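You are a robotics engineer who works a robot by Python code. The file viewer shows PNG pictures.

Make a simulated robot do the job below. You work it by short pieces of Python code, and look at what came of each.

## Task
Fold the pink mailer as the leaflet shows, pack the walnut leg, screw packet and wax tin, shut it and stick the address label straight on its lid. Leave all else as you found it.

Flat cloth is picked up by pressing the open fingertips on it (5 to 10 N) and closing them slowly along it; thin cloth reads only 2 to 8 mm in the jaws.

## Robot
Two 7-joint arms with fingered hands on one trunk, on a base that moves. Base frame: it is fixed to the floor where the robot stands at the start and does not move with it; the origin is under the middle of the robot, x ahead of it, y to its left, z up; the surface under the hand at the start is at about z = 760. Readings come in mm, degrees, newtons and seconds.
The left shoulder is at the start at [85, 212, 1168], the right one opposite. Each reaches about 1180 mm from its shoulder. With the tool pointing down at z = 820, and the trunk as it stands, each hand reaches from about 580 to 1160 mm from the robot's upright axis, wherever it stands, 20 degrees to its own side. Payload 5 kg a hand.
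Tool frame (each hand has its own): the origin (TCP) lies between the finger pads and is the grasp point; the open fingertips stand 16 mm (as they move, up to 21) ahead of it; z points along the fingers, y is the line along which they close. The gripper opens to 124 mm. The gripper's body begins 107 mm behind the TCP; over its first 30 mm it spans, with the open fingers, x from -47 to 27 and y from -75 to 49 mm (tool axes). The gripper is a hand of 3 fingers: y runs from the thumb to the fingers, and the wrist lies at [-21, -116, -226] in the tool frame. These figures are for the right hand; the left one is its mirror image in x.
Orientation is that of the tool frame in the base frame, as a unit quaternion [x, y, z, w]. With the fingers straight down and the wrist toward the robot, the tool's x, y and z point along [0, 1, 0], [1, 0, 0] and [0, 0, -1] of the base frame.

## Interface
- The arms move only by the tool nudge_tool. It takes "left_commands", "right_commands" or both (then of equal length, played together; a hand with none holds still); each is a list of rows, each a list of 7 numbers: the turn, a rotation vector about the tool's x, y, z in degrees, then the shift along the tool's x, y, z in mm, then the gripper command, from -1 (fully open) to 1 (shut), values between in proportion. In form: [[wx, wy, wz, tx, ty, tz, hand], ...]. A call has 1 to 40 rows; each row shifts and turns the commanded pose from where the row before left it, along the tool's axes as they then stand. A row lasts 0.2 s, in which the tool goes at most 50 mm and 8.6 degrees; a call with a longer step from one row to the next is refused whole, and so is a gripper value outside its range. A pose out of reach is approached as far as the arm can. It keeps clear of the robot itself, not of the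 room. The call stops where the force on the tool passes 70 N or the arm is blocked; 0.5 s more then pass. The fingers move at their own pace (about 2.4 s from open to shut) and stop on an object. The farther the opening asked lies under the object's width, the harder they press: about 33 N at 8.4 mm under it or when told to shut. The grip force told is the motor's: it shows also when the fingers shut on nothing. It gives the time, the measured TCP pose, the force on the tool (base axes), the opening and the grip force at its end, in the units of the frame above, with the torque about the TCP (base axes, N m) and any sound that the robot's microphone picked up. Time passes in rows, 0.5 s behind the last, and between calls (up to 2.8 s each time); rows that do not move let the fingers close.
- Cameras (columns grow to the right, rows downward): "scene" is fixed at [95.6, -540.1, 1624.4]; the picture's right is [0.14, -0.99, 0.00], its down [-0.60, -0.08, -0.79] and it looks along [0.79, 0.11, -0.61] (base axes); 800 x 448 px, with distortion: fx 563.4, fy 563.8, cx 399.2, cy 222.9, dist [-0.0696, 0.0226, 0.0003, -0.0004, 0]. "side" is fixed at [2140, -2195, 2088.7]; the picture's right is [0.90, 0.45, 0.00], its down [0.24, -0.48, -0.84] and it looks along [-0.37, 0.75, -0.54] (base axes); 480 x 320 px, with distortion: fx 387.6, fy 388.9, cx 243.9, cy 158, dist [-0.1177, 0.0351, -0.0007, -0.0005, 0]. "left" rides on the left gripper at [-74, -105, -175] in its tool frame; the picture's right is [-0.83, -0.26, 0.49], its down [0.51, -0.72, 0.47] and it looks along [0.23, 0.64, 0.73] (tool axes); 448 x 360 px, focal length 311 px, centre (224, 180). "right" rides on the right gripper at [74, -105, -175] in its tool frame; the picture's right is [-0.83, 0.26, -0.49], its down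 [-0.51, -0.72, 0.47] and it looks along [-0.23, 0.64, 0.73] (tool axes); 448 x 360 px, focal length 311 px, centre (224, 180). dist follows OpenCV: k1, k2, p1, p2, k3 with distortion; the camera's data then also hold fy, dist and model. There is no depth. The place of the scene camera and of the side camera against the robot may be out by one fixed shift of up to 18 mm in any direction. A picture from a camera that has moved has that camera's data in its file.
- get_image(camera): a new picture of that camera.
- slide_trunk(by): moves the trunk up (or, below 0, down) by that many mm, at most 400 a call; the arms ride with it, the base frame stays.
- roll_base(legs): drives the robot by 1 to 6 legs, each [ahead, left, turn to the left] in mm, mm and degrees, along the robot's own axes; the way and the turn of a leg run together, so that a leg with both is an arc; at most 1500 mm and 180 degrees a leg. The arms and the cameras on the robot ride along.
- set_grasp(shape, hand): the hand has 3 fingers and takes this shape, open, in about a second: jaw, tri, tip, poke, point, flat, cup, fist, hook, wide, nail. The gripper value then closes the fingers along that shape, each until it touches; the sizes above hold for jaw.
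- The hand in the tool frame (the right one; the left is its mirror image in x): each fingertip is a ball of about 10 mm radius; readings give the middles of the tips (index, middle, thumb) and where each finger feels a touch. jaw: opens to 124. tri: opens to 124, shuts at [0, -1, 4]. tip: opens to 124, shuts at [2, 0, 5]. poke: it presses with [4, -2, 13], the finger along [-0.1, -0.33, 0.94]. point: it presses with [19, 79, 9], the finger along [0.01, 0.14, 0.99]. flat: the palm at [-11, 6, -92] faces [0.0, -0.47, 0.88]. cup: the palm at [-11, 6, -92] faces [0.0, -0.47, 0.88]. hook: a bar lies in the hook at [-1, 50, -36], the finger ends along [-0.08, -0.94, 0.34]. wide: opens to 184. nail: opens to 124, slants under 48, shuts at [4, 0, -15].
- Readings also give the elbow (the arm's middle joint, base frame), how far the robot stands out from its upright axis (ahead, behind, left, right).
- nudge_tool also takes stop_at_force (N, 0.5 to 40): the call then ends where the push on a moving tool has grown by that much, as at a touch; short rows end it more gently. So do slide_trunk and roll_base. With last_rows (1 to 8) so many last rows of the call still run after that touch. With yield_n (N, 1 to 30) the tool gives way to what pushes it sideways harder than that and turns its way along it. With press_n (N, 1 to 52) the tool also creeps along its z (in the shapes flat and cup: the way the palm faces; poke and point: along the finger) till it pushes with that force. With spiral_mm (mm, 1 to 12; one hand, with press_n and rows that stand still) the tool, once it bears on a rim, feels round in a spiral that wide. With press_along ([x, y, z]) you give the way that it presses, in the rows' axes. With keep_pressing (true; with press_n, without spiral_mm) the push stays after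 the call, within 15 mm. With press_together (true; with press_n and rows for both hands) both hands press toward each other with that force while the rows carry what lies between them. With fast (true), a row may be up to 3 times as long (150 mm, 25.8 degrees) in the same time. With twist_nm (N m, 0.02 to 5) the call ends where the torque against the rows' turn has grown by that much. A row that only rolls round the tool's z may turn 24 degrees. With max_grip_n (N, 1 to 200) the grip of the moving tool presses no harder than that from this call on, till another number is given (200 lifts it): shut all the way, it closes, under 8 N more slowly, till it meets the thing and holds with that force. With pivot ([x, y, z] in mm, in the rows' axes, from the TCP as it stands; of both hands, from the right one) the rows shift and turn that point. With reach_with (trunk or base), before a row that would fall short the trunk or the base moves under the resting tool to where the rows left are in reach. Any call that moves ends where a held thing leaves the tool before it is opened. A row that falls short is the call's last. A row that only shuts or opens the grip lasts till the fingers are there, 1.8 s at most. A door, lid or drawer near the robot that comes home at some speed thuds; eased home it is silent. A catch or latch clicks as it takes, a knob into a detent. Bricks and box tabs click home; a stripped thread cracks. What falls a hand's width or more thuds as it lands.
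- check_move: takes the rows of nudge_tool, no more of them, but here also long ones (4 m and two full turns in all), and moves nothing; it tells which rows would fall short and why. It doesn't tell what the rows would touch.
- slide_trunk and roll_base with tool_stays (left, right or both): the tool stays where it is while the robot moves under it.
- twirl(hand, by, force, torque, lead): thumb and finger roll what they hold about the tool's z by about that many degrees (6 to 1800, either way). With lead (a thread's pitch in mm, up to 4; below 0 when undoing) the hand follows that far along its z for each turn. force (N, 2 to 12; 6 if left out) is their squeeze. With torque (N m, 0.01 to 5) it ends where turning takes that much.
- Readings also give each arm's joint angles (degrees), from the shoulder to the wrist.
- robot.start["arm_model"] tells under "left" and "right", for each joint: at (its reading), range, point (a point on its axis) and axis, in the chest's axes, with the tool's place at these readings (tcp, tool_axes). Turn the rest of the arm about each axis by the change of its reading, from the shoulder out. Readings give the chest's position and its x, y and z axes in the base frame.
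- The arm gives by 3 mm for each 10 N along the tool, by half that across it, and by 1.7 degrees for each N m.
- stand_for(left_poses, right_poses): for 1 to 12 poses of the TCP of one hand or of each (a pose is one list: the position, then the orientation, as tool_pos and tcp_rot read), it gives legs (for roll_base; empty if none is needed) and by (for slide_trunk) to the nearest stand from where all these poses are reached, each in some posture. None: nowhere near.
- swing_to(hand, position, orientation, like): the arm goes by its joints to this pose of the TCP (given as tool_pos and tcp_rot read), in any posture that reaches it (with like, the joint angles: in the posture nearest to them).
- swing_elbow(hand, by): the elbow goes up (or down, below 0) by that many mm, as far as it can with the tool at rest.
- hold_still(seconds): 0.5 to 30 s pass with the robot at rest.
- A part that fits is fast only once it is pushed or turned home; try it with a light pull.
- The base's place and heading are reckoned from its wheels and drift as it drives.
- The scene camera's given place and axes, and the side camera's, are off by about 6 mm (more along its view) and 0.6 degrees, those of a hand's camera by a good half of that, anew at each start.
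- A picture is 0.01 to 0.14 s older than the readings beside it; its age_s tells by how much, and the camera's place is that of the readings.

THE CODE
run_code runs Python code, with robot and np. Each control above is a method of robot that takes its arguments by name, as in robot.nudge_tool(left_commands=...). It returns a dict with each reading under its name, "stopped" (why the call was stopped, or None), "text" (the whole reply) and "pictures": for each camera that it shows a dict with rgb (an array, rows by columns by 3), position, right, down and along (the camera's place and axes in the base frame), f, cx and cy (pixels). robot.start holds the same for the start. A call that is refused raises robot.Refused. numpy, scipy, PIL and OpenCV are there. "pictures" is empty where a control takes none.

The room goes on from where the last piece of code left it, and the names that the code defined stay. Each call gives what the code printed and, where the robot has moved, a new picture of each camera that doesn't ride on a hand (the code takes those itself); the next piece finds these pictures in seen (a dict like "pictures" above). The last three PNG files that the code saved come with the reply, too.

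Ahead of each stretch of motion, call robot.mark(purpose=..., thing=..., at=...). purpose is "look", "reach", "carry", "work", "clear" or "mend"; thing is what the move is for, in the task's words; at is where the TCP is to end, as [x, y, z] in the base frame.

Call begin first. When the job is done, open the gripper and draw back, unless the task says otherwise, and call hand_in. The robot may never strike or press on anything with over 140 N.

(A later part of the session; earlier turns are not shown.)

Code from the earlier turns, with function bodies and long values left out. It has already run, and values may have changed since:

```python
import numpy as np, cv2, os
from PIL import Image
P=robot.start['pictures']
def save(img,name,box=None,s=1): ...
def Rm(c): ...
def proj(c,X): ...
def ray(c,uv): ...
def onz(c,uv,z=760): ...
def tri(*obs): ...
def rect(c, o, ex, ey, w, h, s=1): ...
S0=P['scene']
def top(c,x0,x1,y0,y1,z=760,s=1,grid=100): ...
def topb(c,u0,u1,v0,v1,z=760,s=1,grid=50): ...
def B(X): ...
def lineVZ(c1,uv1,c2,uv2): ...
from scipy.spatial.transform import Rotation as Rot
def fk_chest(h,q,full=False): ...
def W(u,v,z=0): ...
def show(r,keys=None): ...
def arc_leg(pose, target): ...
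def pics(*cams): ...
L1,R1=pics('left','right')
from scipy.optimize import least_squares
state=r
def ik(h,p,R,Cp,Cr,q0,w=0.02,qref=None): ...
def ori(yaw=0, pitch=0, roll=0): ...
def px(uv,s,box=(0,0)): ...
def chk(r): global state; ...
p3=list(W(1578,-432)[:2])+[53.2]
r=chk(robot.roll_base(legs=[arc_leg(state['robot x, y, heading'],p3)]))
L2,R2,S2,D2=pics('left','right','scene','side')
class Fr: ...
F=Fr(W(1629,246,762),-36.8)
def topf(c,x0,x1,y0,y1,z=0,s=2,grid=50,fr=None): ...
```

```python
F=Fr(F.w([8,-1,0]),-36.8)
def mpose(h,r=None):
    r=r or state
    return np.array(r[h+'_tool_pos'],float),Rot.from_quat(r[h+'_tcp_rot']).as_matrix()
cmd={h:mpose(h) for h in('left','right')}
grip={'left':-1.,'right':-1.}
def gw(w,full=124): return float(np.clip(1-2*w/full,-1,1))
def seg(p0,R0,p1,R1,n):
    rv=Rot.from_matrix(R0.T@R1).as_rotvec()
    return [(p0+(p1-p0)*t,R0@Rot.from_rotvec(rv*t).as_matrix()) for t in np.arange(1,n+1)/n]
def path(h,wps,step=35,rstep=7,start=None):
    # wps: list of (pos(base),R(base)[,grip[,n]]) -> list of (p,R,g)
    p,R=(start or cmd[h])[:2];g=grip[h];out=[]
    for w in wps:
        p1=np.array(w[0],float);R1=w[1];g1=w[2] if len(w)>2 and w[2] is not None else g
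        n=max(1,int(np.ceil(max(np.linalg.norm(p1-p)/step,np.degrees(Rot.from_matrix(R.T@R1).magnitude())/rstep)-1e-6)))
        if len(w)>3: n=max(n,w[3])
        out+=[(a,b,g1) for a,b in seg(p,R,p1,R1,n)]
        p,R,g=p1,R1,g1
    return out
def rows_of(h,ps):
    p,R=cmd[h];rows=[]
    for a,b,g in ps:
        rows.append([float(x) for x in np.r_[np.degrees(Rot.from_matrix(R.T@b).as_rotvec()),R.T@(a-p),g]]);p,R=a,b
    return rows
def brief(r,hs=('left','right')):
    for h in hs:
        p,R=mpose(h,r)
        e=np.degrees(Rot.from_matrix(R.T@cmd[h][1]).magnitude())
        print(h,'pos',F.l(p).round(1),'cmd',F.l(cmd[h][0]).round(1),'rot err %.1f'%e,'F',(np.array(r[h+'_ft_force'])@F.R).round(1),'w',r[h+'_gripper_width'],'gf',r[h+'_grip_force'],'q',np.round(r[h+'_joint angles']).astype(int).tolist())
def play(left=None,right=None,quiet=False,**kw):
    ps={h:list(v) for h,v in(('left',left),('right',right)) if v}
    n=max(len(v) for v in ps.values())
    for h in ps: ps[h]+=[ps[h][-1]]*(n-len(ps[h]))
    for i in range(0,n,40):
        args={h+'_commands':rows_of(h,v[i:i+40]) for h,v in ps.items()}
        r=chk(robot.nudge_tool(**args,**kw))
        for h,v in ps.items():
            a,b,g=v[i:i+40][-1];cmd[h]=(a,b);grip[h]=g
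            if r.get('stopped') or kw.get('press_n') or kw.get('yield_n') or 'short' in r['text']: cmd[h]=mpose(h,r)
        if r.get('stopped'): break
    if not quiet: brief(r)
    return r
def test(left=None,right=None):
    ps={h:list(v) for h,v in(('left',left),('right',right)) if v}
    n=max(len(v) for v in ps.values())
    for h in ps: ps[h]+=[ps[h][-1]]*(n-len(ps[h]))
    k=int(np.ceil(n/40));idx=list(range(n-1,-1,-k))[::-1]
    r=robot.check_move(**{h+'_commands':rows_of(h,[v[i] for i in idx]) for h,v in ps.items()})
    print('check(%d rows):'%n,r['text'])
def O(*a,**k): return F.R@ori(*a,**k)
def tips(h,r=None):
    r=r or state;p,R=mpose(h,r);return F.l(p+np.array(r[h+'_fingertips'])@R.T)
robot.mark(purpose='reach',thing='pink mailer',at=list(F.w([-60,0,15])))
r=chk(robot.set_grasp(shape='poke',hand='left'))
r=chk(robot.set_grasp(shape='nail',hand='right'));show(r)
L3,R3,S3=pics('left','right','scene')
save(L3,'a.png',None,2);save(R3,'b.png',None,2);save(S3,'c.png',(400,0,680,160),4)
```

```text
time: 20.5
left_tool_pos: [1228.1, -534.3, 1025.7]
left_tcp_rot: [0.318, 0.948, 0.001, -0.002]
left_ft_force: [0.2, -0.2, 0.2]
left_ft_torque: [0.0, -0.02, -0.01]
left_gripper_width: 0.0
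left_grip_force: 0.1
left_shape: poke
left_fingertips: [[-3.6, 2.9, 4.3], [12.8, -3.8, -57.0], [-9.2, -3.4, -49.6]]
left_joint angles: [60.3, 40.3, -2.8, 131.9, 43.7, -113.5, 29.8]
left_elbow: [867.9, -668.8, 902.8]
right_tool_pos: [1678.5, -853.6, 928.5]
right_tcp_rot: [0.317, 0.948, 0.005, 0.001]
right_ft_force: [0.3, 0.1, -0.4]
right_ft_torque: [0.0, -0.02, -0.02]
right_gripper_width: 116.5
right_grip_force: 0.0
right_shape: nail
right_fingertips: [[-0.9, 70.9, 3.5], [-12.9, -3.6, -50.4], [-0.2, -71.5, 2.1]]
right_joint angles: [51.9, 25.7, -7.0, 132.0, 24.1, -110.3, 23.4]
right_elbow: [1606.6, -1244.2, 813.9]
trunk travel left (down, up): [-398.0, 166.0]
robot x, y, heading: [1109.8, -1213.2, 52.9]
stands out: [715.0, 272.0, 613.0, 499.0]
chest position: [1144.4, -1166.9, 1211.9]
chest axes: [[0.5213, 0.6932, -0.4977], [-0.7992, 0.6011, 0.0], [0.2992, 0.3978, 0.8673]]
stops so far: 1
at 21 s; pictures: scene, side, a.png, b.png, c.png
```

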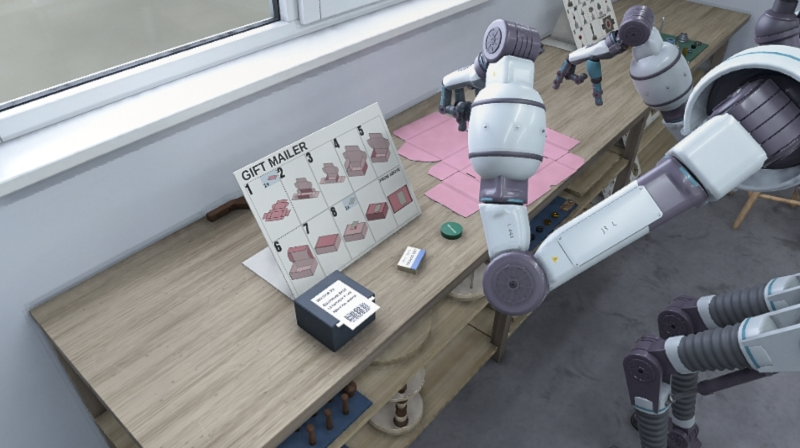

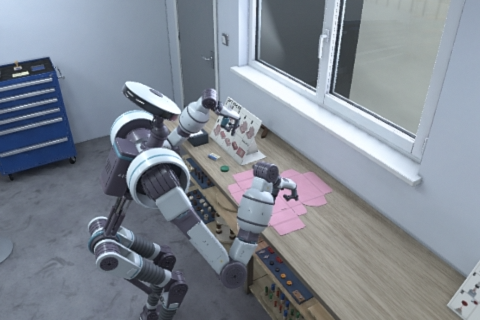

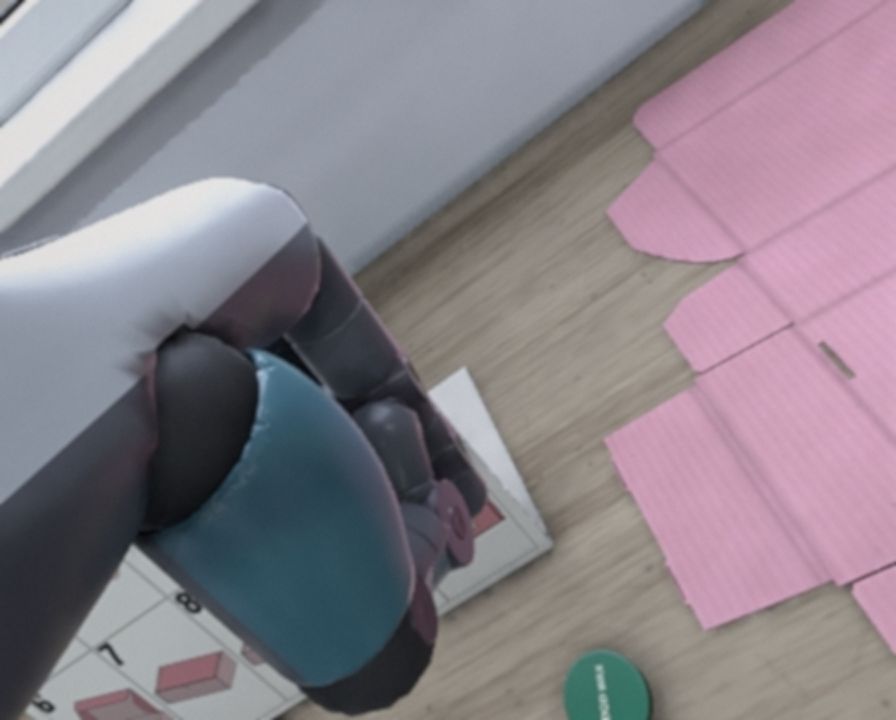

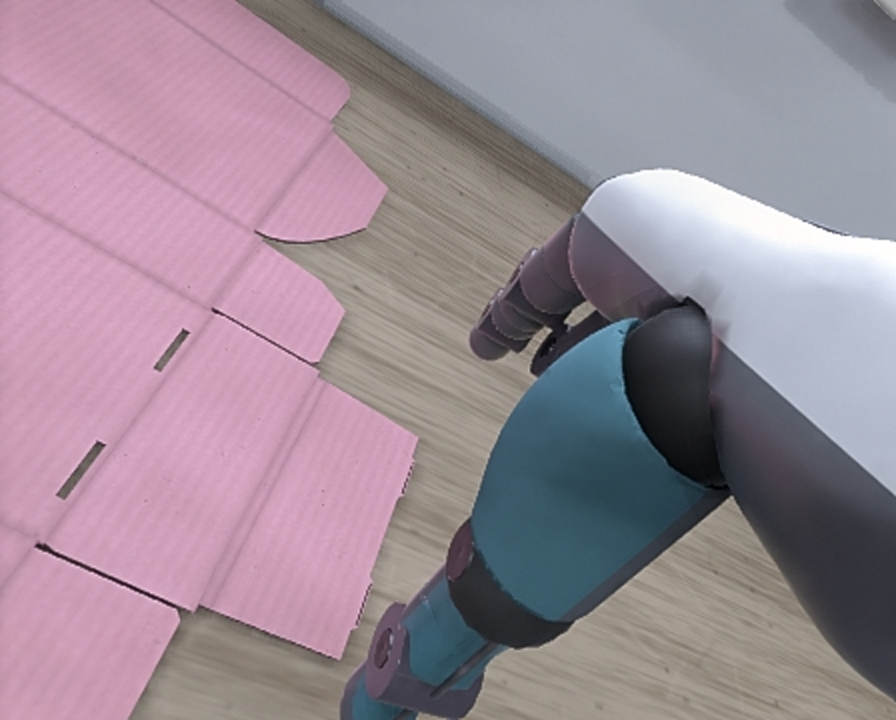

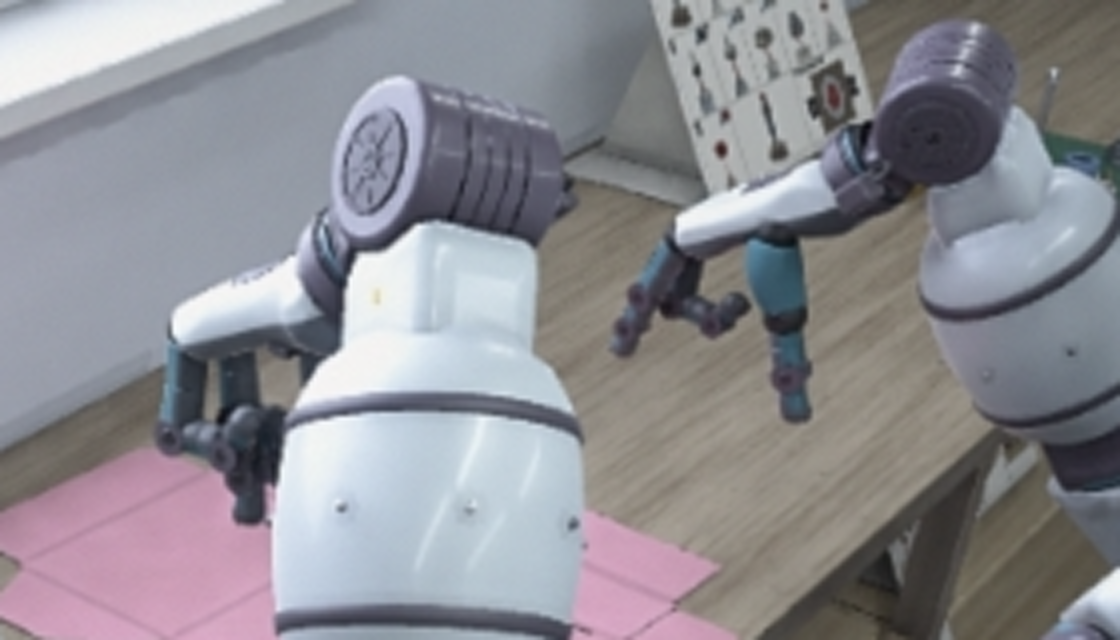

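```python
cmd={h:mpose(h) for h in('left','right')}
brief(state)
def sync(a,b):
    n=max(len(a),len(b));return n
def both(lw,rw,step=35,rstep=7):
    # same number of waypoints; each leg gets equal row counts
    Lp=[];Rp=[];sl=cmd['left'];sr=cmd['right'];gl,gr=grip['left'],grip['right']
    for a,b in zip(lw,rw):
        n=max(len(path('left',[a],step,rstep,sl)),len(path('right',[b],step,rstep,sr)))
        gl=a[2] if len(a)>2 and a[2] is not None else gl;gr=b[2] if len(b)>2 and b[2] is not None else gr
        Lp+=path('left',[(a[0],a[1],gl,n)],step,rstep,sl);Rp+=path('right',[(b[0],b[1],gr,n)],step,rstep,sr)
        sl=(np.array(a[0]),a[1]);sr=(np.array(b[0]),b[1])
    return Lp,Rp
Lp,Rp=both([(F.w([-70,-20,120]),O(-25,12))],[(F.w([170,150,130]),O(0,-8),gw(40))])
test(Lp,Rp)
robot.mark(purpose='reach',thing='pink mailer',at=list(F.w([135,270,20])))
r=play(Lp,Rp)
print(r['right_fingertips'])
L4,R4=pics('left','right')
save(L4,'a.png',None,2.5);save(R4,'b.png',None,2.5)
```

```text
left pos [-310.5  -58.6  263.7] cmd [-310.5  -58.6  263.7] rot err 0.0 F [ 0.3 -0.   0.2] w 0.0 gf 0.1 q [60, 40, -3, 132, 44, -114, 30]
right pos [241.4 -44.5 166.5] cmd [241.4 -44.5 166.5] rot err 0.0 F [ 0.2  0.3 -0.4] w 116.5 gf 0.0 q [52, 26, -7, 132, 24, -110, 23]
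check(9 rows): every row is in reach
left fingertips at the last pose, as now bent (base frame): [[1448.0, -650.0, 878.0], [1424.0, -644.0, 937.0], [1436.0, -662.0, 930.0]]
right fingertips at the last pose, as now bent (base frame): [[1779.0, -599.0, 879.0], [1750.0, -660.0, 949.0], [1694.0, -713.0, 900.0]]
left pos [-68.  -19.9 118.2] cmd [-70. -20. 120.] rot err 0.3 F [-0.3 -1.2 -0.1] w 0.0 gf 0.1 q [56, 34, -32, 129, 28, -80, 27]
right pos [169.7 150.7 131.9] cmd [170. 150. 130.] rot err 0.3 F [ 0.6 -0.3  0.1] w 39.9 gf 0.1 q [71, 16, -19, 96, 19, -103, 20]
[[3.7, 29.0, -15.3], [-13.4, -4.4, -56.6], [2.8, -32.5, -16.1]]
at 25 s; pictures: scene, side, a.png, b.png
```

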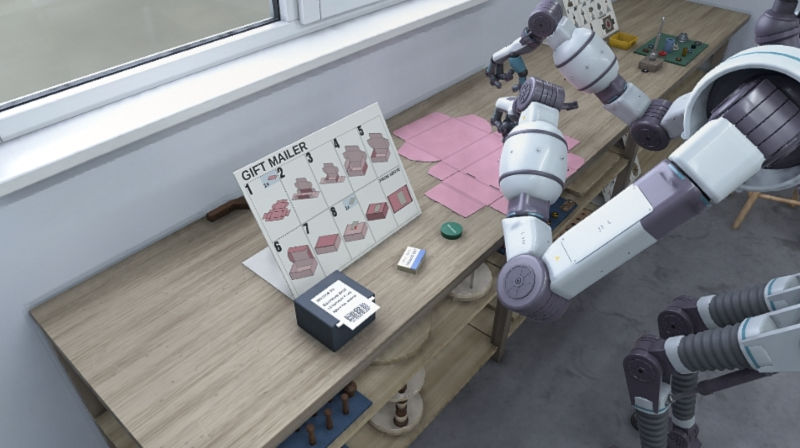

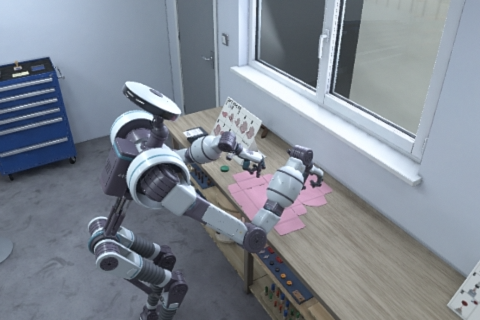

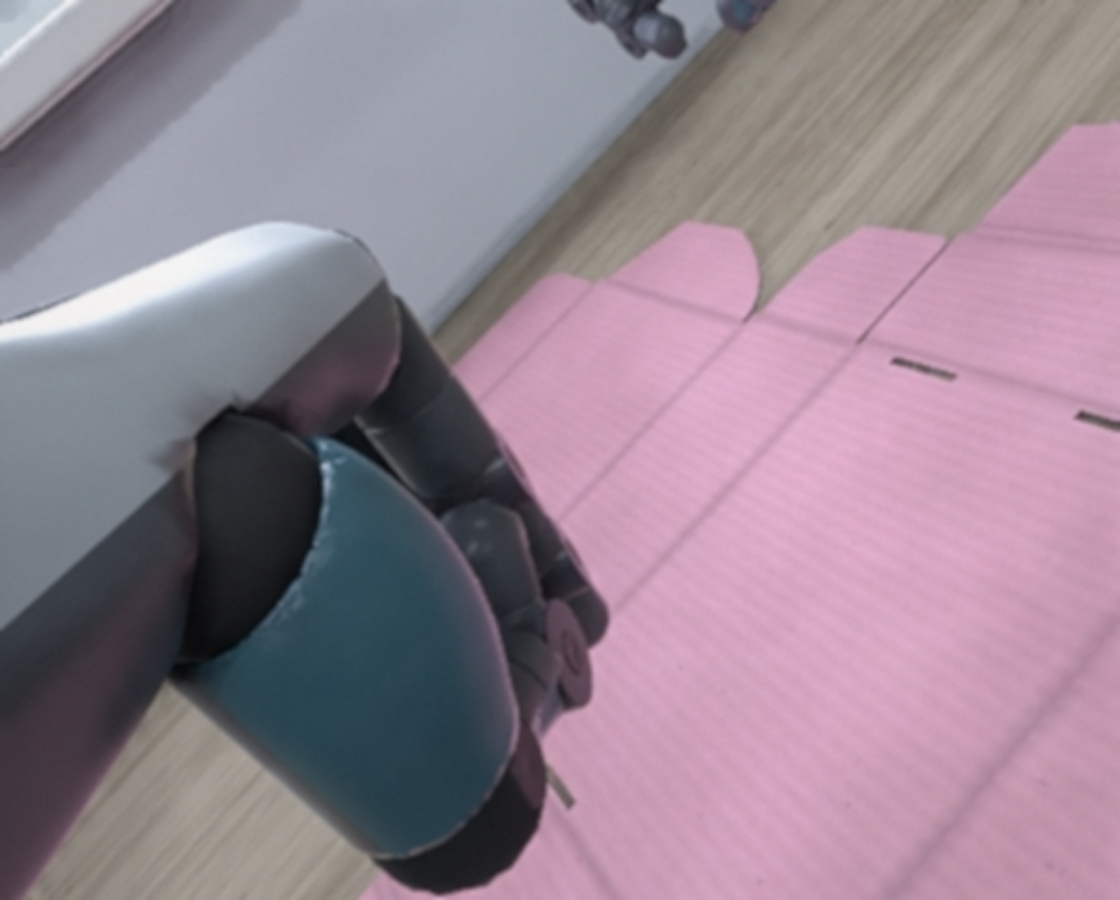

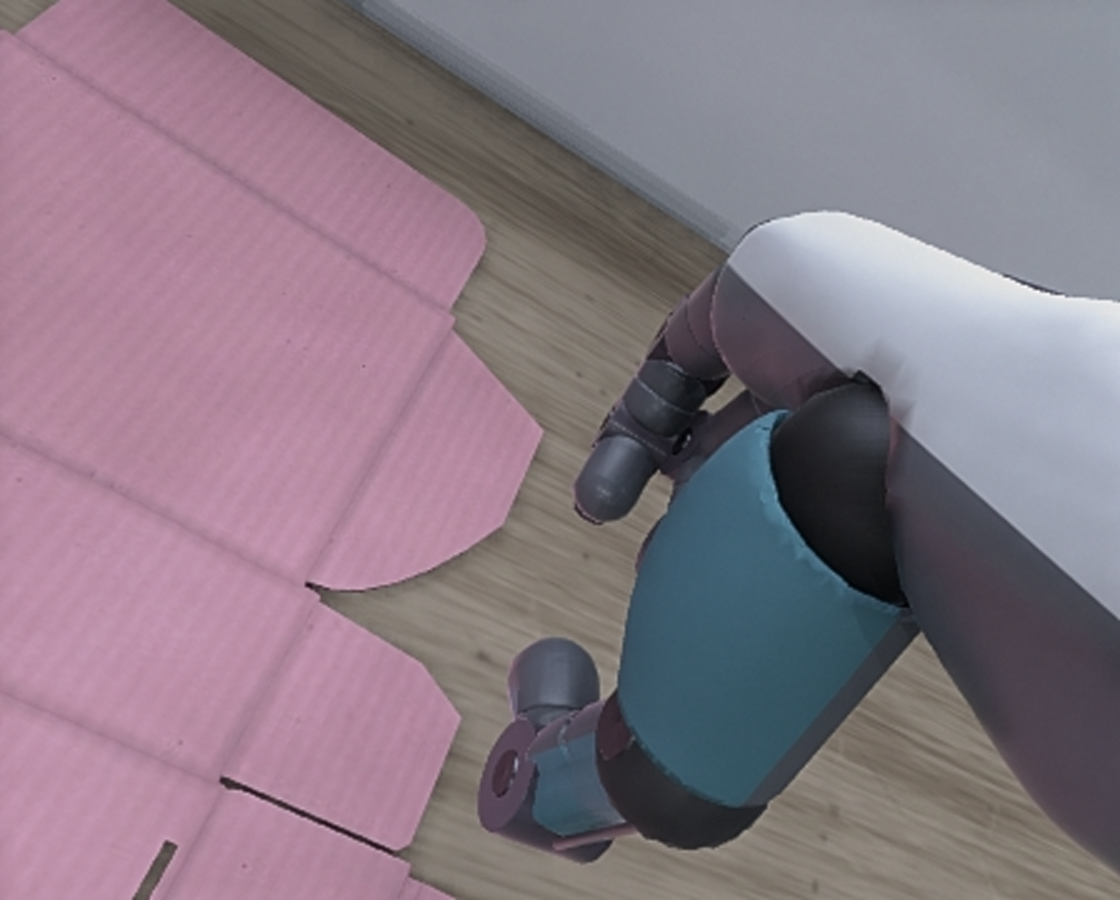

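```python
save(R4,'c.png',(180,140,300,360),6)
Rl=O(-25,20)
tipL=np.array([-3.6,2.9,4.3])
def tcp_for(h_tip,R,ball): return F.w(ball)-R@h_tip
robot.mark(purpose='reach',thing='pink mailer',at=list(tcp_for(tipL,Rl,[-30,-20,10])))
r=play(left=path('left',[(tcp_for(tipL,Rl,[-30,-20,32]),Rl)],step=25))
L5,=pics('left')
r=play(left=path('left',[(tcp_for(tipL,Rl,[-30,-20,-8]),Rl)],step=4),stop_at_force=6)
show(r);print(tips('left'))
L6,=pics('left')
save(L6,'a.png',None,2.5)
```

```text
left pos [-32.5 -21.   34.5] cmd [-35.  -22.3  35. ] rot err 0.3 F [-0.9  1.2 -0.2] w 0.0 gf 0.0 q [46, 31, -36, 126, 14, -64, 27]
right pos [170.1 150.8 131.7] cmd [170. 150. 130.] rot err 0.2 F [0.7 0.6 0.3] w 39.9 gf 0.1 q [71, 16, -19, 96, 19, -102, 20]
STOPPED: stopped in row 8 (left hand): the force on the tool changed by as much as was asked; the commanded pose now lies on the row's line, as far along as the tool got
>> left_touch: [[-4.1, -2.6, 13.0], -, -]
left pos [-34.9 -21.6  13.3] cmd [-34.9 -21.6  13.3] rot err 0.0 F [-0.6  0.8  0.8] w 0.0 gf 0.1 q [44, 32, -36, 124, 12, -61, 27]
right pos [170.  150.8 131.8] cmd [170. 150. 130.] rot err 0.2 F [ 0.5 -0.  -0.2] w 39.9 gf 0.0 q [71, 16, -19, 96, 19, -102, 20]
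time: 28.2
left_tool_pos: [1471.0, -669.8, 775.3]
left_tcp_rot: [0.505, 0.846, 0.148, 0.09]
left_ft_force: [0.0, 1.0, 0.8]
left_ft_torque: [0.0, 0.01, -0.02]
left_gripper_width: 0.0
left_grip_force: 0.1
left_shape: poke
left_fingertips: [[-4.0, 1.3, 4.4], [12.8, -3.8, -57.0], [-8.9, -3.8, -50.1]]
left_touch: [[-4.1, -2.6, 13.0], -, -]
left_joint angles: [44.3, 31.5, -36.3, 124.3, 12.5, -60.7, 27.3]
left_elbow: [880.2, -779.7, 804.8]
right_tool_pos: [1738.3, -654.5, 893.8]
right_tcp_rot: [0.316, 0.946, -0.067, -0.021]
right_ft_force: [0.4, -0.3, -0.2]
right_ft_torque: [0.01, 0.02, 0.01]
right_gripper_width: 39.9
right_grip_force: 0.0
right_shape: nail
right_fingertips: [[4.2, 30.0, -14.5], [-13.4, -4.4, -56.6], [2.8, -30.5, -16.6]]
right_joint angles: [71.2, 15.6, -19.1, 96.1, 18.9, -102.5, 20.4]
right_elbow: [1616.7, -1088.2, 878.3]
left joints allow a turn about the tool's z of: [280.0, -120.0]
trunk travel left (down, up): [-398.0, 166.0]
robot x, y, heading: [1109.8, -1213.2, 52.9]
stands out: [913.0, 272.0, 535.0, 411.0]
chest position: [1144.2, -1167.1, 1211.8]
chest axes: [[0.5214, 0.6932, -0.4976], [-0.7992, 0.6011, 0.0], [0.2991, 0.3977, 0.8674]]
stops so far: 1
stopped in row 8 (left hand): the force on the tool changed by as much as was asked; the commanded pose now lies on the row's line, as far along as the tool got
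[[-30.08411123 -20.83259687   9.61841078]
 [-56.29899919 -37.03814937  65.55024177]
 [-35.60848004 -44.04634993  59.1247035 ]]
at 28 s; pictures: scene, side, c.png, a.png
```

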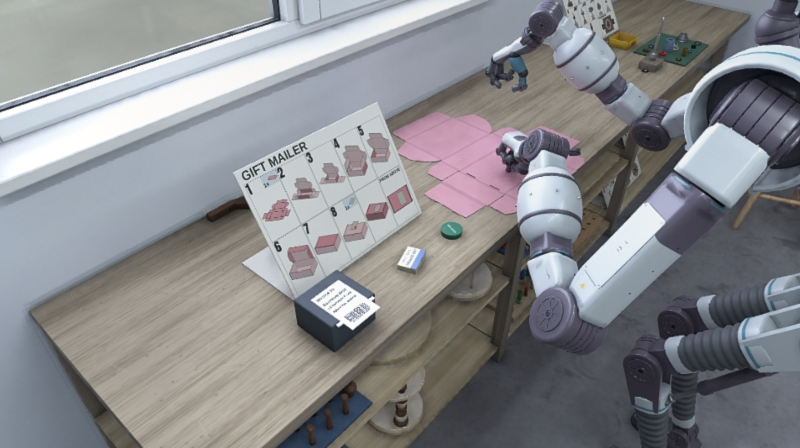

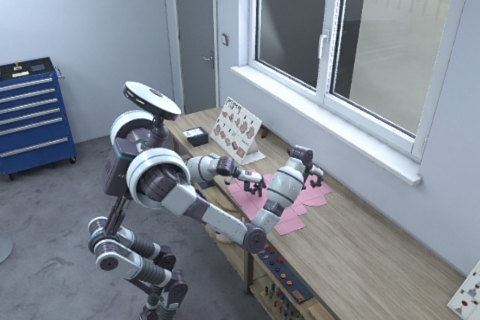

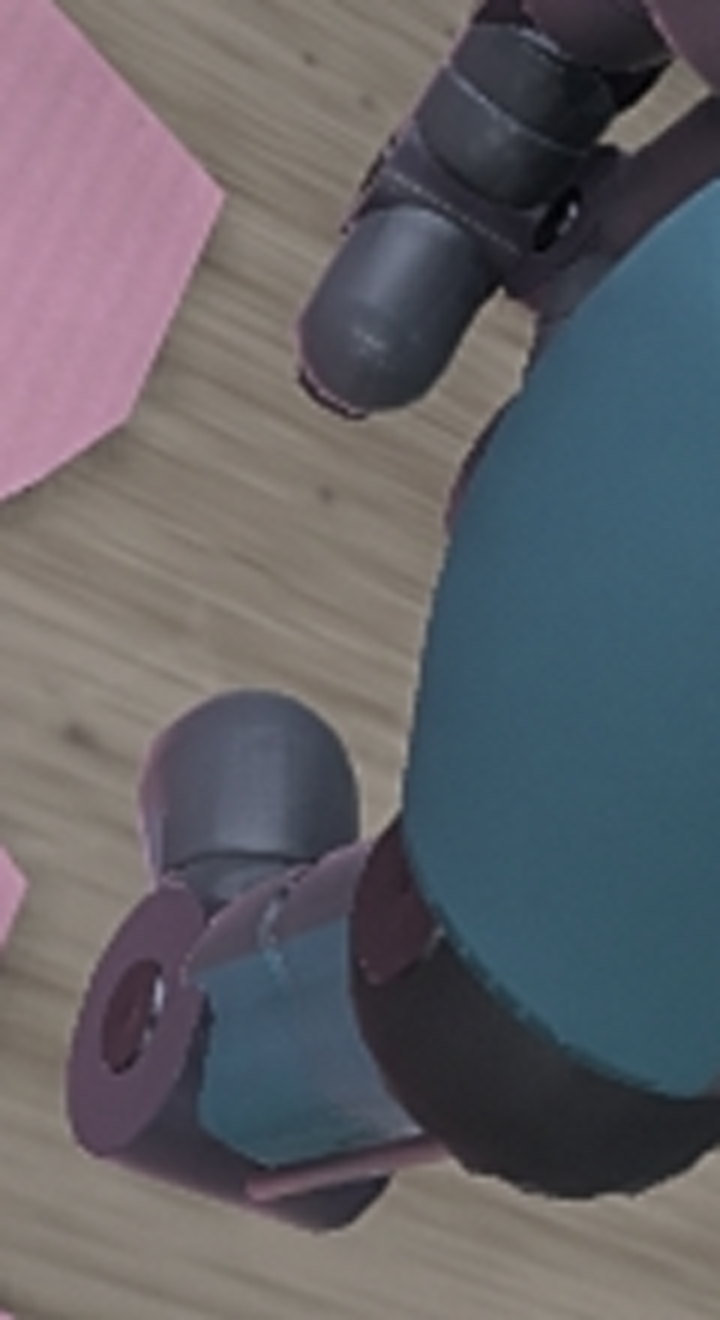

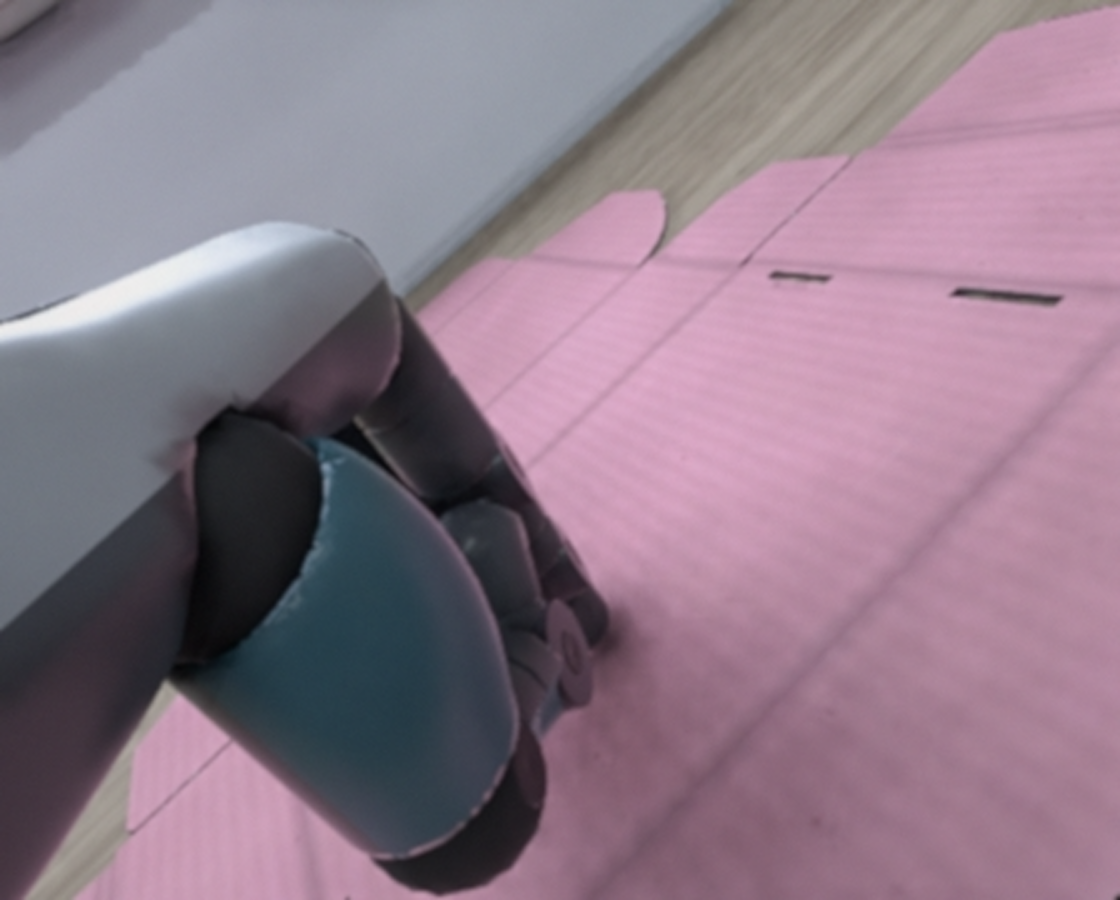

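```python
feat0={'wf':(176,281),'wn':(176,222),'ea':(169,152),'eb':(194,139),'s1':(116,57),'s2':(116,25),'if':(277,73),'cut':(120,80),'lc':(111,311)}
def fpt(name,feat):
    sx=1 if name[0]=='R' else -1; n=name[1:];sy=1
    if n.endswith('-'): sy=-1;n=n[:-1]
    return np.array([sx*feat[n][0],sy*feat[n][1],0.])
obs=[('right',R2,{'Rwf':(486,238),'Rwn':(457,287),'Rea':(403,350),'Reb':(432,388),'Rs1':(234,414),'Rs2':(198,462),'Rs2-':(127,553),'Rs1-':(78,622),'Rif':(523,547),'Rif-':(426,824),'Rcut':(267,387),'Rcut-':(48,682)}),
('right',R4,{'Rwf':(543,431),'Rwn':(503,524),'Rea':(422,661),'Reb':(461,716),'Rs1':(169,844),'Rlc':(455,317),'Rcut':(221,780)}),
('left',L4,{'Rwf':(688,222),'Rwn':(742,229),'Rea':(866,227),'Rs1':(894,361),'Rs2':(954,376),'Rs2-':(1078,416),'Rif':(1073,126),'Ls2':(572,804),'Rcut':(860,341)}),
('left',L2,{'Lwf':(759,266),'Lwn':(790,308),'Lea':(852,377),'Leb':(831,407),'Ls1':(1029,429),'Ls2':(1064,470),'Lif':(757,549),'Lif-':(884,786),'Lcut':(991,404)}),
('left',L6,{'Rs1':(771,275),'Rs2':(829,278),'Rs2-':(954,293),'Rs1-':(1061,300),'Rif':(999,33),'Rwf':(612,192),'Rea':(771,162),'Rcut':(743,264)})]
names=list(feat0)
def corr(c,d):
    R=Rm(c).T;c2=dict(c);R2_=R@Rot.from_rotvec(np.radians(d[3:])).as_matrix()
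    c2['position']=np.array(c['position'])+R@d[:3];c2['right'],c2['down'],c2['along']=R2_.T
    return c2
def unpack(x):
    return {'left':x[0:6],'right':x[6:12]},Fr(F.w([x[12],x[13],x[14]]),F.ang+x[15]),{n:np.array(feat0[n])+x[16+2*i:18+2*i] for i,n in enumerate(names)}
def res(x):
    cal,G,ft=unpack(x);e=[]
    for h,c,o in obs:
        c2=corr(c,cal[h])
        for n,uv in o.items(): e+=list((proj(c2,G.w(fpt(n,ft)))[0]-px(uv,2.5))/0.7)
    for h in cal: e+=list(cal[h][:3]/2.5)+list(cal[h][3:]/0.35)
    e.append(x[14]/1.0)
    return np.array(e)
s=least_squares(res,np.zeros(16+2*len(names)))
cal,G,feat=unpack(s.x);print(cal,s.x[12:16],{k:v.round(1) for k,v in feat.items()},np.sqrt(np.mean(s.fun**2)))
F=Fr([G.o[0],G.o[1],762],G.ang)
Image.fromarray(np.hstack([topf(corr(L2,cal['left']),-300,0,-200,420),topf(corr(R2,cal['right']),0,300,-200,420)])).save('a.png')
_pics=pics
def pics(*cams):
    return [corr(c,cal[n]) if n in cal else c for n,c in zip(cams,_pics(*cams))]
# nail position in the tool frame
p,R=mpose('right');c=corr(R4,cal['right'])
for uv in [(300,378),(325,405),(362,418)]:
    v=ray(c,px(uv,6,(180,140)))[0]@R;o=(c['position']-p)@R
    print([ (o+v*t).round(1).tolist() for t in (215,220,225,230)])
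print(proj(c,p+np.array(state['right_fingertips'])@R.T)*2.5)
```

```text
{'left': array([-1.40007671, -2.20741044,  3.80795268, -1.06771381, -1.15021595,
       -0.33622105]), 'right': array([ 0.57924219,  0.4096543 , -4.20077041, -0.04677829, -0.15207261,
       -0.02684833])} [-6.37291233  0.91326977 -0.74009338  0.84004638] {'wf': array([182.5, 279. ]), 'wn': array([183.6, 222.5]), 'ea': array([184.2, 142.9]), 'eb': array([200.1, 135.3]), 's1': array([120.7,  58. ]), 's2': array([120.3,  26.3]), 'if': array([281.5,  74.4]), 'cut': array([125.5,  81.5]), 'lc': array([119.5, 309.8])} 3.0609960565270065
[[13.5, 18.0, -13.2], [12.1, 20.9, -9.5], [10.6, 23.9, -5.7], [9.2, 26.8, -1.9]]
[[9.6, 16.3, -13.4], [8.1, 19.2, -9.6], [6.6, 22.1, -5.9], [5.1, 25.0, -2.1]]
[[5.4, 16.2, -15.0], [3.8, 19.1, -11.3], [2.2, 22.0, -7.6], [0.6, 24.9, -3.8]]
[[613.51504655 488.30456642]
 [745.18701953 561.4943352 ]
 [566.40491184 680.87273147]]
at 28 s; pictures: a.png
```

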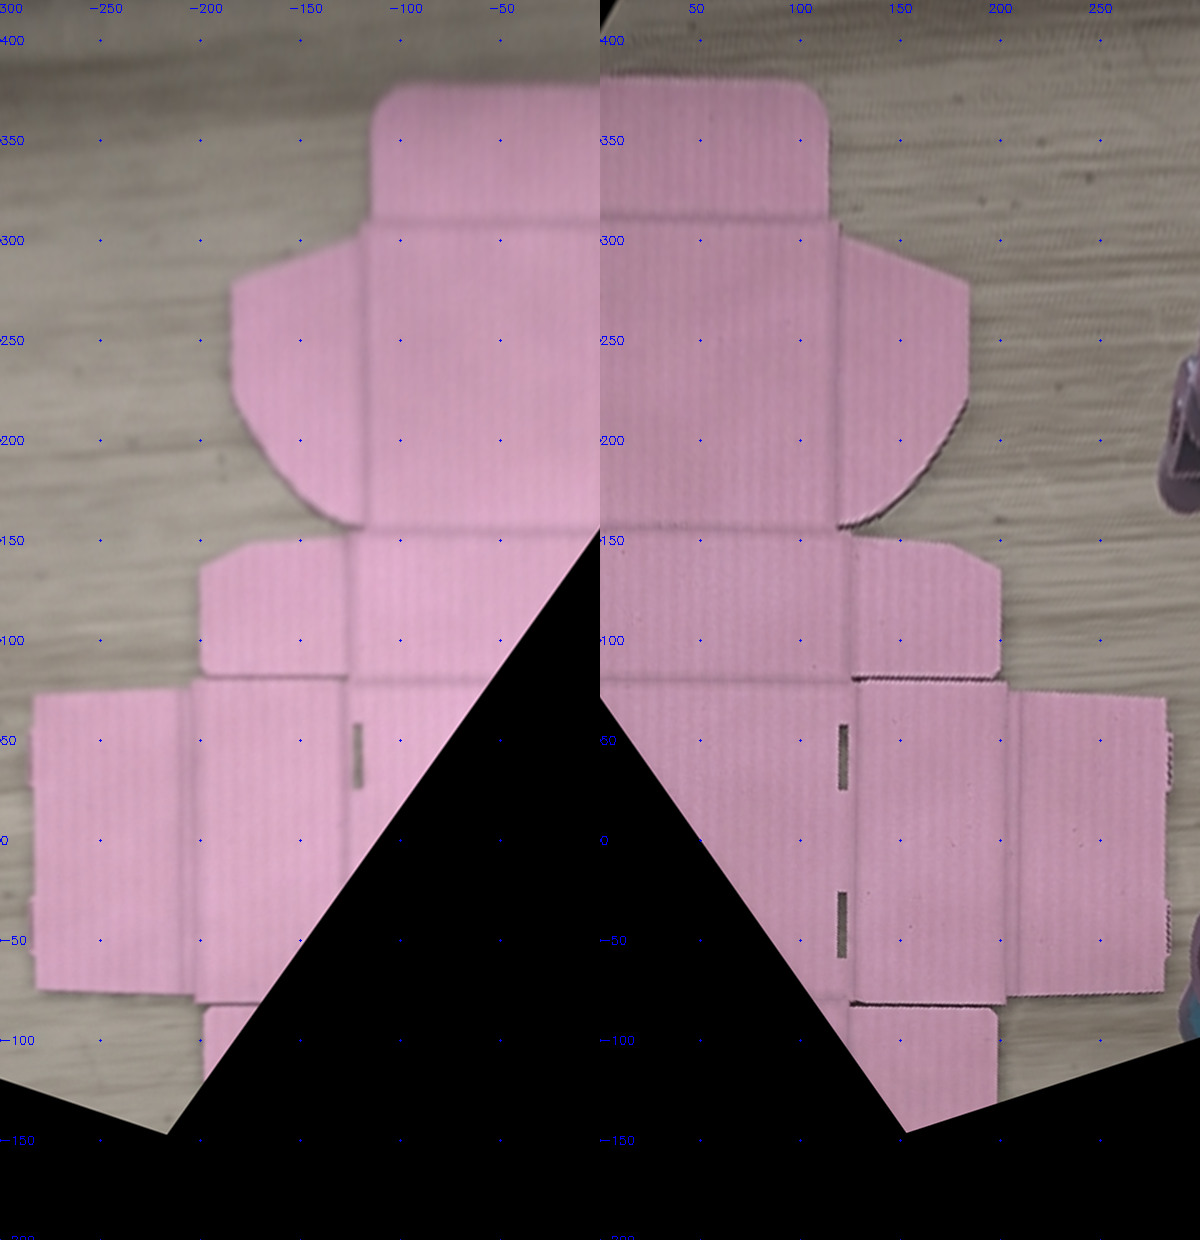

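```python
for o in (obs[2][2],obs[4][2]): o['Reb']=o.pop('Rea')
s=least_squares(res,np.zeros(16+2*len(names)),loss='soft_l1')
cal,G,feat=unpack(s.x);print(cal,s.x[12:16],{k:v.round(1) for k,v in feat.items()},np.sqrt(np.mean(s.fun**2)))
i=0
for h,c,o in obs:
    print(h,{n:(s.fun[i+2*k:i+2*k+2]*0.7).round(1).tolist() for k,n in enumerate(o)});i+=2*len(o)
F=Fr([G.o[0],G.o[1],762],G.ang)
Image.fromarray(np.hstack([topf(corr(L2,cal['left']),-300,0,-200,420),topf(corr(R2,cal['right']),0,300,-200,420)])).save('a.png')
p,R=mpose('right');c=corr(R4,cal['right'])
for uv in [(300,378),(325,405),(362,418)]:
    v=ray(c,px(uv,6,(180,140)))[0]@R;o=(c['position']-p)@R
    print([ (o+v*t).round(1).tolist() for t in (215,220,225,230)])
print(proj(c,p+np.array(state['right_fingertips'])@R.T)*2.5)
```

```text
{'left': array([-0.77385145, -2.50732433,  4.88532198, -0.51743864, -0.58596658,
        0.05814321]), 'right': array([ 0.13513444,  2.63751415, -3.82540188,  0.0602043 , -0.01282845,
       -0.23417098])} [ 3.57418425 -1.30221989 -0.267135   -0.31311044] {'wf': array([180.7, 278. ]), 'wn': array([181.3, 222.3]), 'ea': array([173.1, 149.5]), 'eb': array([197.1, 136.4]), 's1': array([119.7,  57.9]), 's2': array([119.5,  26.3]), 'if': array([280.4,  72.9]), 'cut': array([124.5,  81.2]), 'lc': array([115.4, 309.7])} 0.7371419814062836
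right {'Rwf': [-0.2, -0.3], 'Rwn': [0.8, -0.6], 'Rea': [0.4, 0.6], 'Reb': [0.1, 0.3], 'Rs1': [-0.0, -0.0], 'Rs2': [-0.3, -0.1], 'Rs2-': [-0.2, 0.8], 'Rs1-': [-0.5, -0.2], 'Rif': [0.3, -0.0], 'Rif-': [0.1, -0.2], 'Rcut': [-0.0, -0.1], 'Rcut-': [0.1, -0.0]}
right {'Rwf': [-0.4, 0.1], 'Rwn': [-0.0, 0.0], 'Rea': [0.1, 0.1], 'Reb': [-0.4, -0.0], 'Rs1': [0.3, 0.1], 'Rlc': [-0.0, -0.0], 'Rcut': [0.2, 0.0]}
left {'Rwf': [-0.1, -0.2], 'Rwn': [-0.0, 0.3], 'Rs1': [-0.3, -0.3], 'Rs2': [-0.0, 1.0], 'Rs2-': [0.3, -0.2], 'Rif': [-0.1, 0.5], 'Ls2': [0.8, 0.7], 'Rcut': [-0.1, 0.3], 'Reb': [-0.5, 0.1]}
left {'Lwf': [-0.5, -0.4], 'Lwn': [0.3, 1.0], 'Lea': [0.7, -2.0], 'Leb': [-0.6, -0.5], 'Ls1': [-1.0, -0.1], 'Ls2': [0.7, 0.4], 'Lif': [-0.1, -0.2], 'Lif-': [-0.4, 0.0], 'Lcut': [0.4, 0.2]}
left {'Rs1': [0.0, -0.7], 'Rs2': [-0.2, 0.3], 'Rs2-': [0.5, -0.9], 'Rs1-': [-0.8, -0.0], 'Rif': [-0.1, 0.3], 'Rwf': [0.9, -0.0], 'Rcut': [-0.2, -0.6], 'Reb': [1.3, 0.1]}
[[12.3, 16.9, -12.2], [10.9, 19.9, -8.4], [9.5, 22.9, -4.6], [8.1, 25.8, -0.8]]
[[8.5, 15.3, -12.4], [7.0, 18.2, -8.6], [5.5, 21.1, -4.8], [4.0, 24.1, -1.1]]
[[4.3, 15.2, -14.0], [2.7, 18.1, -10.3], [1.1, 21.0, -6.5], [-0.5, 23.9, -2.8]]
[[613.14538442 482.23270681]
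 [745.24840983 553.86425584]
 [565.61212843 673.46364282]]
at 28 s; pictures: a.png
```

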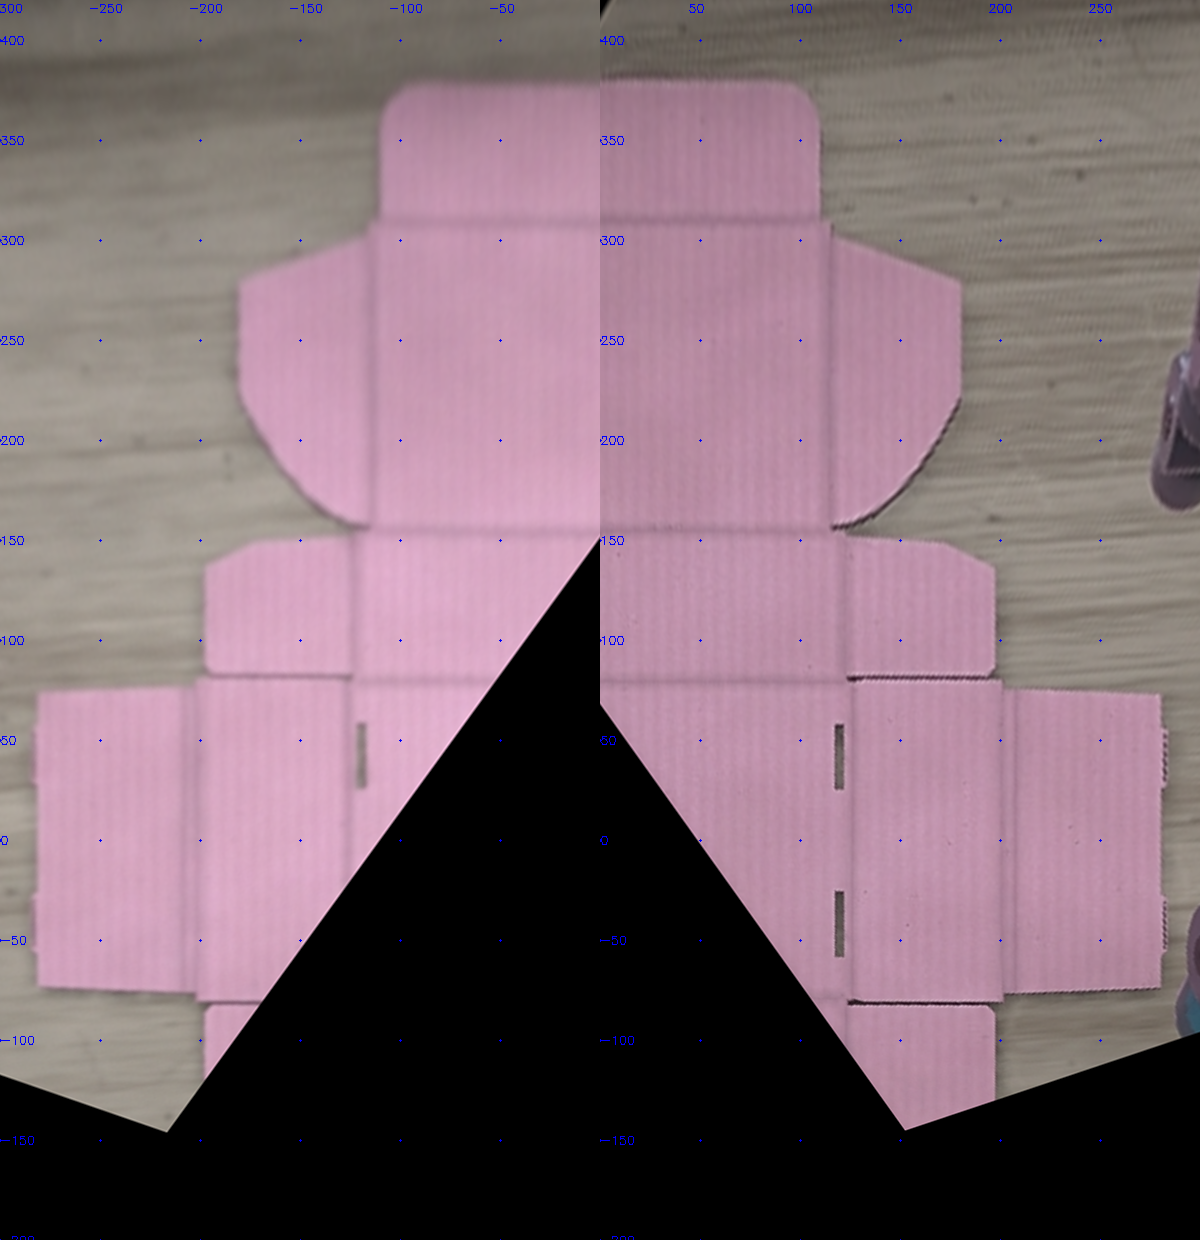

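```python
def down_in(h): return [float(x) for x in cmd[h][1].T@np.array([0,0,-1.])]
def hold(h,n=1,g=None): return [(cmd[h][0],cmd[h][1],grip[h] if g is None else g)]*n
robot.mark(purpose='work',thing='pink mailer',at=list(cmd['left'][0]))
r=play(left=hold('left',4),press_n=14,press_along=down_in('left'),keep_pressing=True)
nailI=np.array([5,24.5,-2.])
Rr=O(-5,-12)
robot.mark(purpose='reach',thing='pink mailer',at=list(tcp_for(nailI,Rr,[141,305,0])))
Rp=path('right',[(tcp_for(nailI,Rr,[145,290,50]),Rr),(tcp_for(nailI,Rr,[141,305,12]),Rr)],step=25)
test(None,Rp)
r=play(right=Rp)
r=play(right=path('right',[(tcp_for(nailI,Rr,[141,305,-10]),Rr)],step=2),stop_at_force=2.5)
show(r);print(tips('right'))
L7,R7=pics('left','right')
save(R7,'a.png',(150,110,330,330),5);save(L7,'b.png',(170,0,330,130),6)
```

```text
>> left_touch: [[-8.7, 6.1, 15.2], -, -]
left pos [-33.  -20.7  12.7] cmd [-33.  -20.7  12.7] rot err 0.0 F [-2.7  0.1 14. ] w 0.0 gf 0.0 q [44, 32, -36, 124, 12, -60, 27]
right pos [174.7 147.1 130.4] cmd [174.2 148.7 130. ] rot err 0.2 F [-0.5 -0.4  0.2] w 39.9 gf 0.0 q [71, 16, -19, 96, 19, -102, 20]
check(8 rows): every row is in reach
right fingertips at the last pose, as now bent (base frame): [[1810.0, -504.0, 786.0], [1806.0, -534.0, 833.0], [1771.0, -550.0, 800.0]]
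>> left_touch: [[-7.5, 5.2, 15.1], -, -]
left pos [-31.1 -20.5  13. ] cmd [-33.  -20.7  12.7] rot err 0.0 F [-0.2  2.1 14.4] w 0.0 gf 0.0 q [44, 32, -36, 124, 12, -60, 27]
right pos [143.7 280.4  14.7] cmd [143.9 280.3  15.1] rot err 0.0 F [-0.6 -0.5  0.2] w 39.9 gf 0.2 q [82, 9, -26, 60, 17, -82, 22]
STOPPED: stopped in row 10 (right hand): the force on the tool changed by as much as was asked; the commanded pose now lies on the row's line, as far along as the tool got
>> left_touch: [[-8.6, 5.0, 14.4], -, -]
>> right_touch: [[8.0, 34.5, -5.7], -, -]
left pos [-31.4 -20.1  13.1] cmd [-33.  -20.7  12.7] rot err 0.2 F [-0.1  3.2 13.4] w 0.0 gf 0.0 q [44, 31, -36, 124, 12, -60, 28]
right pos [142.4 280.   -2.4] cmd [142.4 280.   -2.4] rot err 0.0 F [-0.  -0.1  1. ] w 39.5 gf 0.1 q [81, 8, -26, 59, 17, -81, 22]
time: 34.8
left_tool_pos: [1472.2, -669.6, 775.1]
left_tcp_rot: [0.502, 0.846, 0.153, 0.094]
left_ft_force: [1.8, 2.6, 13.4]
left_still pressing with: 14
left_ft_torque: [0.0, -0.22, 0.03]
left_gripper_width: 0.0
left_grip_force: 0.0
left_shape: poke
left_fingertips: [[-5.0, 1.0, 4.2], [12.8, -3.8, -57.0], [-8.9, -3.8, -50.1]]
left_touch: [[-8.6, 5.0, 14.4], -, -]
left_joint angles: [43.9, 31.4, -36.1, 124.2, 12.1, -59.8, 27.5]
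left_elbow: [881.0, -783.3, 802.9]
right_tool_pos: [1789.9, -530.5, 759.6]
right_tcp_rot: [0.351, 0.931, -0.097, -0.036]
right_ft_force: [-0.1, -0.1, 1.0]
right_ft_torque: [0.05, 0.03, 0.01]
right_gripper_width: 39.5
right_grip_force: 0.1
right_shape: nail
right_fingertips: [[4.2, 30.0, -14.5], [-13.4, -4.4, -56.6], [2.8, -30.5, -16.6]]
right_touch: [[8.0, 34.5, -5.7], -, -]
right_joint angles: [81.0, 8.5, -26.0, 58.8, 16.7, -80.6, 21.6]
right_elbow: [1602.2, -1001.0, 927.2]
right joints allow a turn about the tool's z of: [70.0, -60.0]
trunk travel left (down, up): [-397.0, 166.0]
robot x, y, heading: [1109.8, -1213.2, 52.9]
stands out: [1047.0, 272.0, 535.0, 352.0]
chest position: [1143.7, -1167.6, 1212.1]
chest axes: [[0.5215, 0.6934, -0.4971], [-0.7992, 0.6011, 0.0], [0.2988, 0.3973, 0.8677]]
stops so far: 1
stopped in row 10 (right hand): the force on the tool changed by as much as was asked; the commanded pose now lies on the row's line, as far along as the tool got
[[141.04844438 312.58114546   5.61284153]
 [156.33524864 286.13551657  53.90851762]
 [137.26959696 253.91289173  20.11719663]]
at 35 s; pictures: scene, side, a.png, b.png
```

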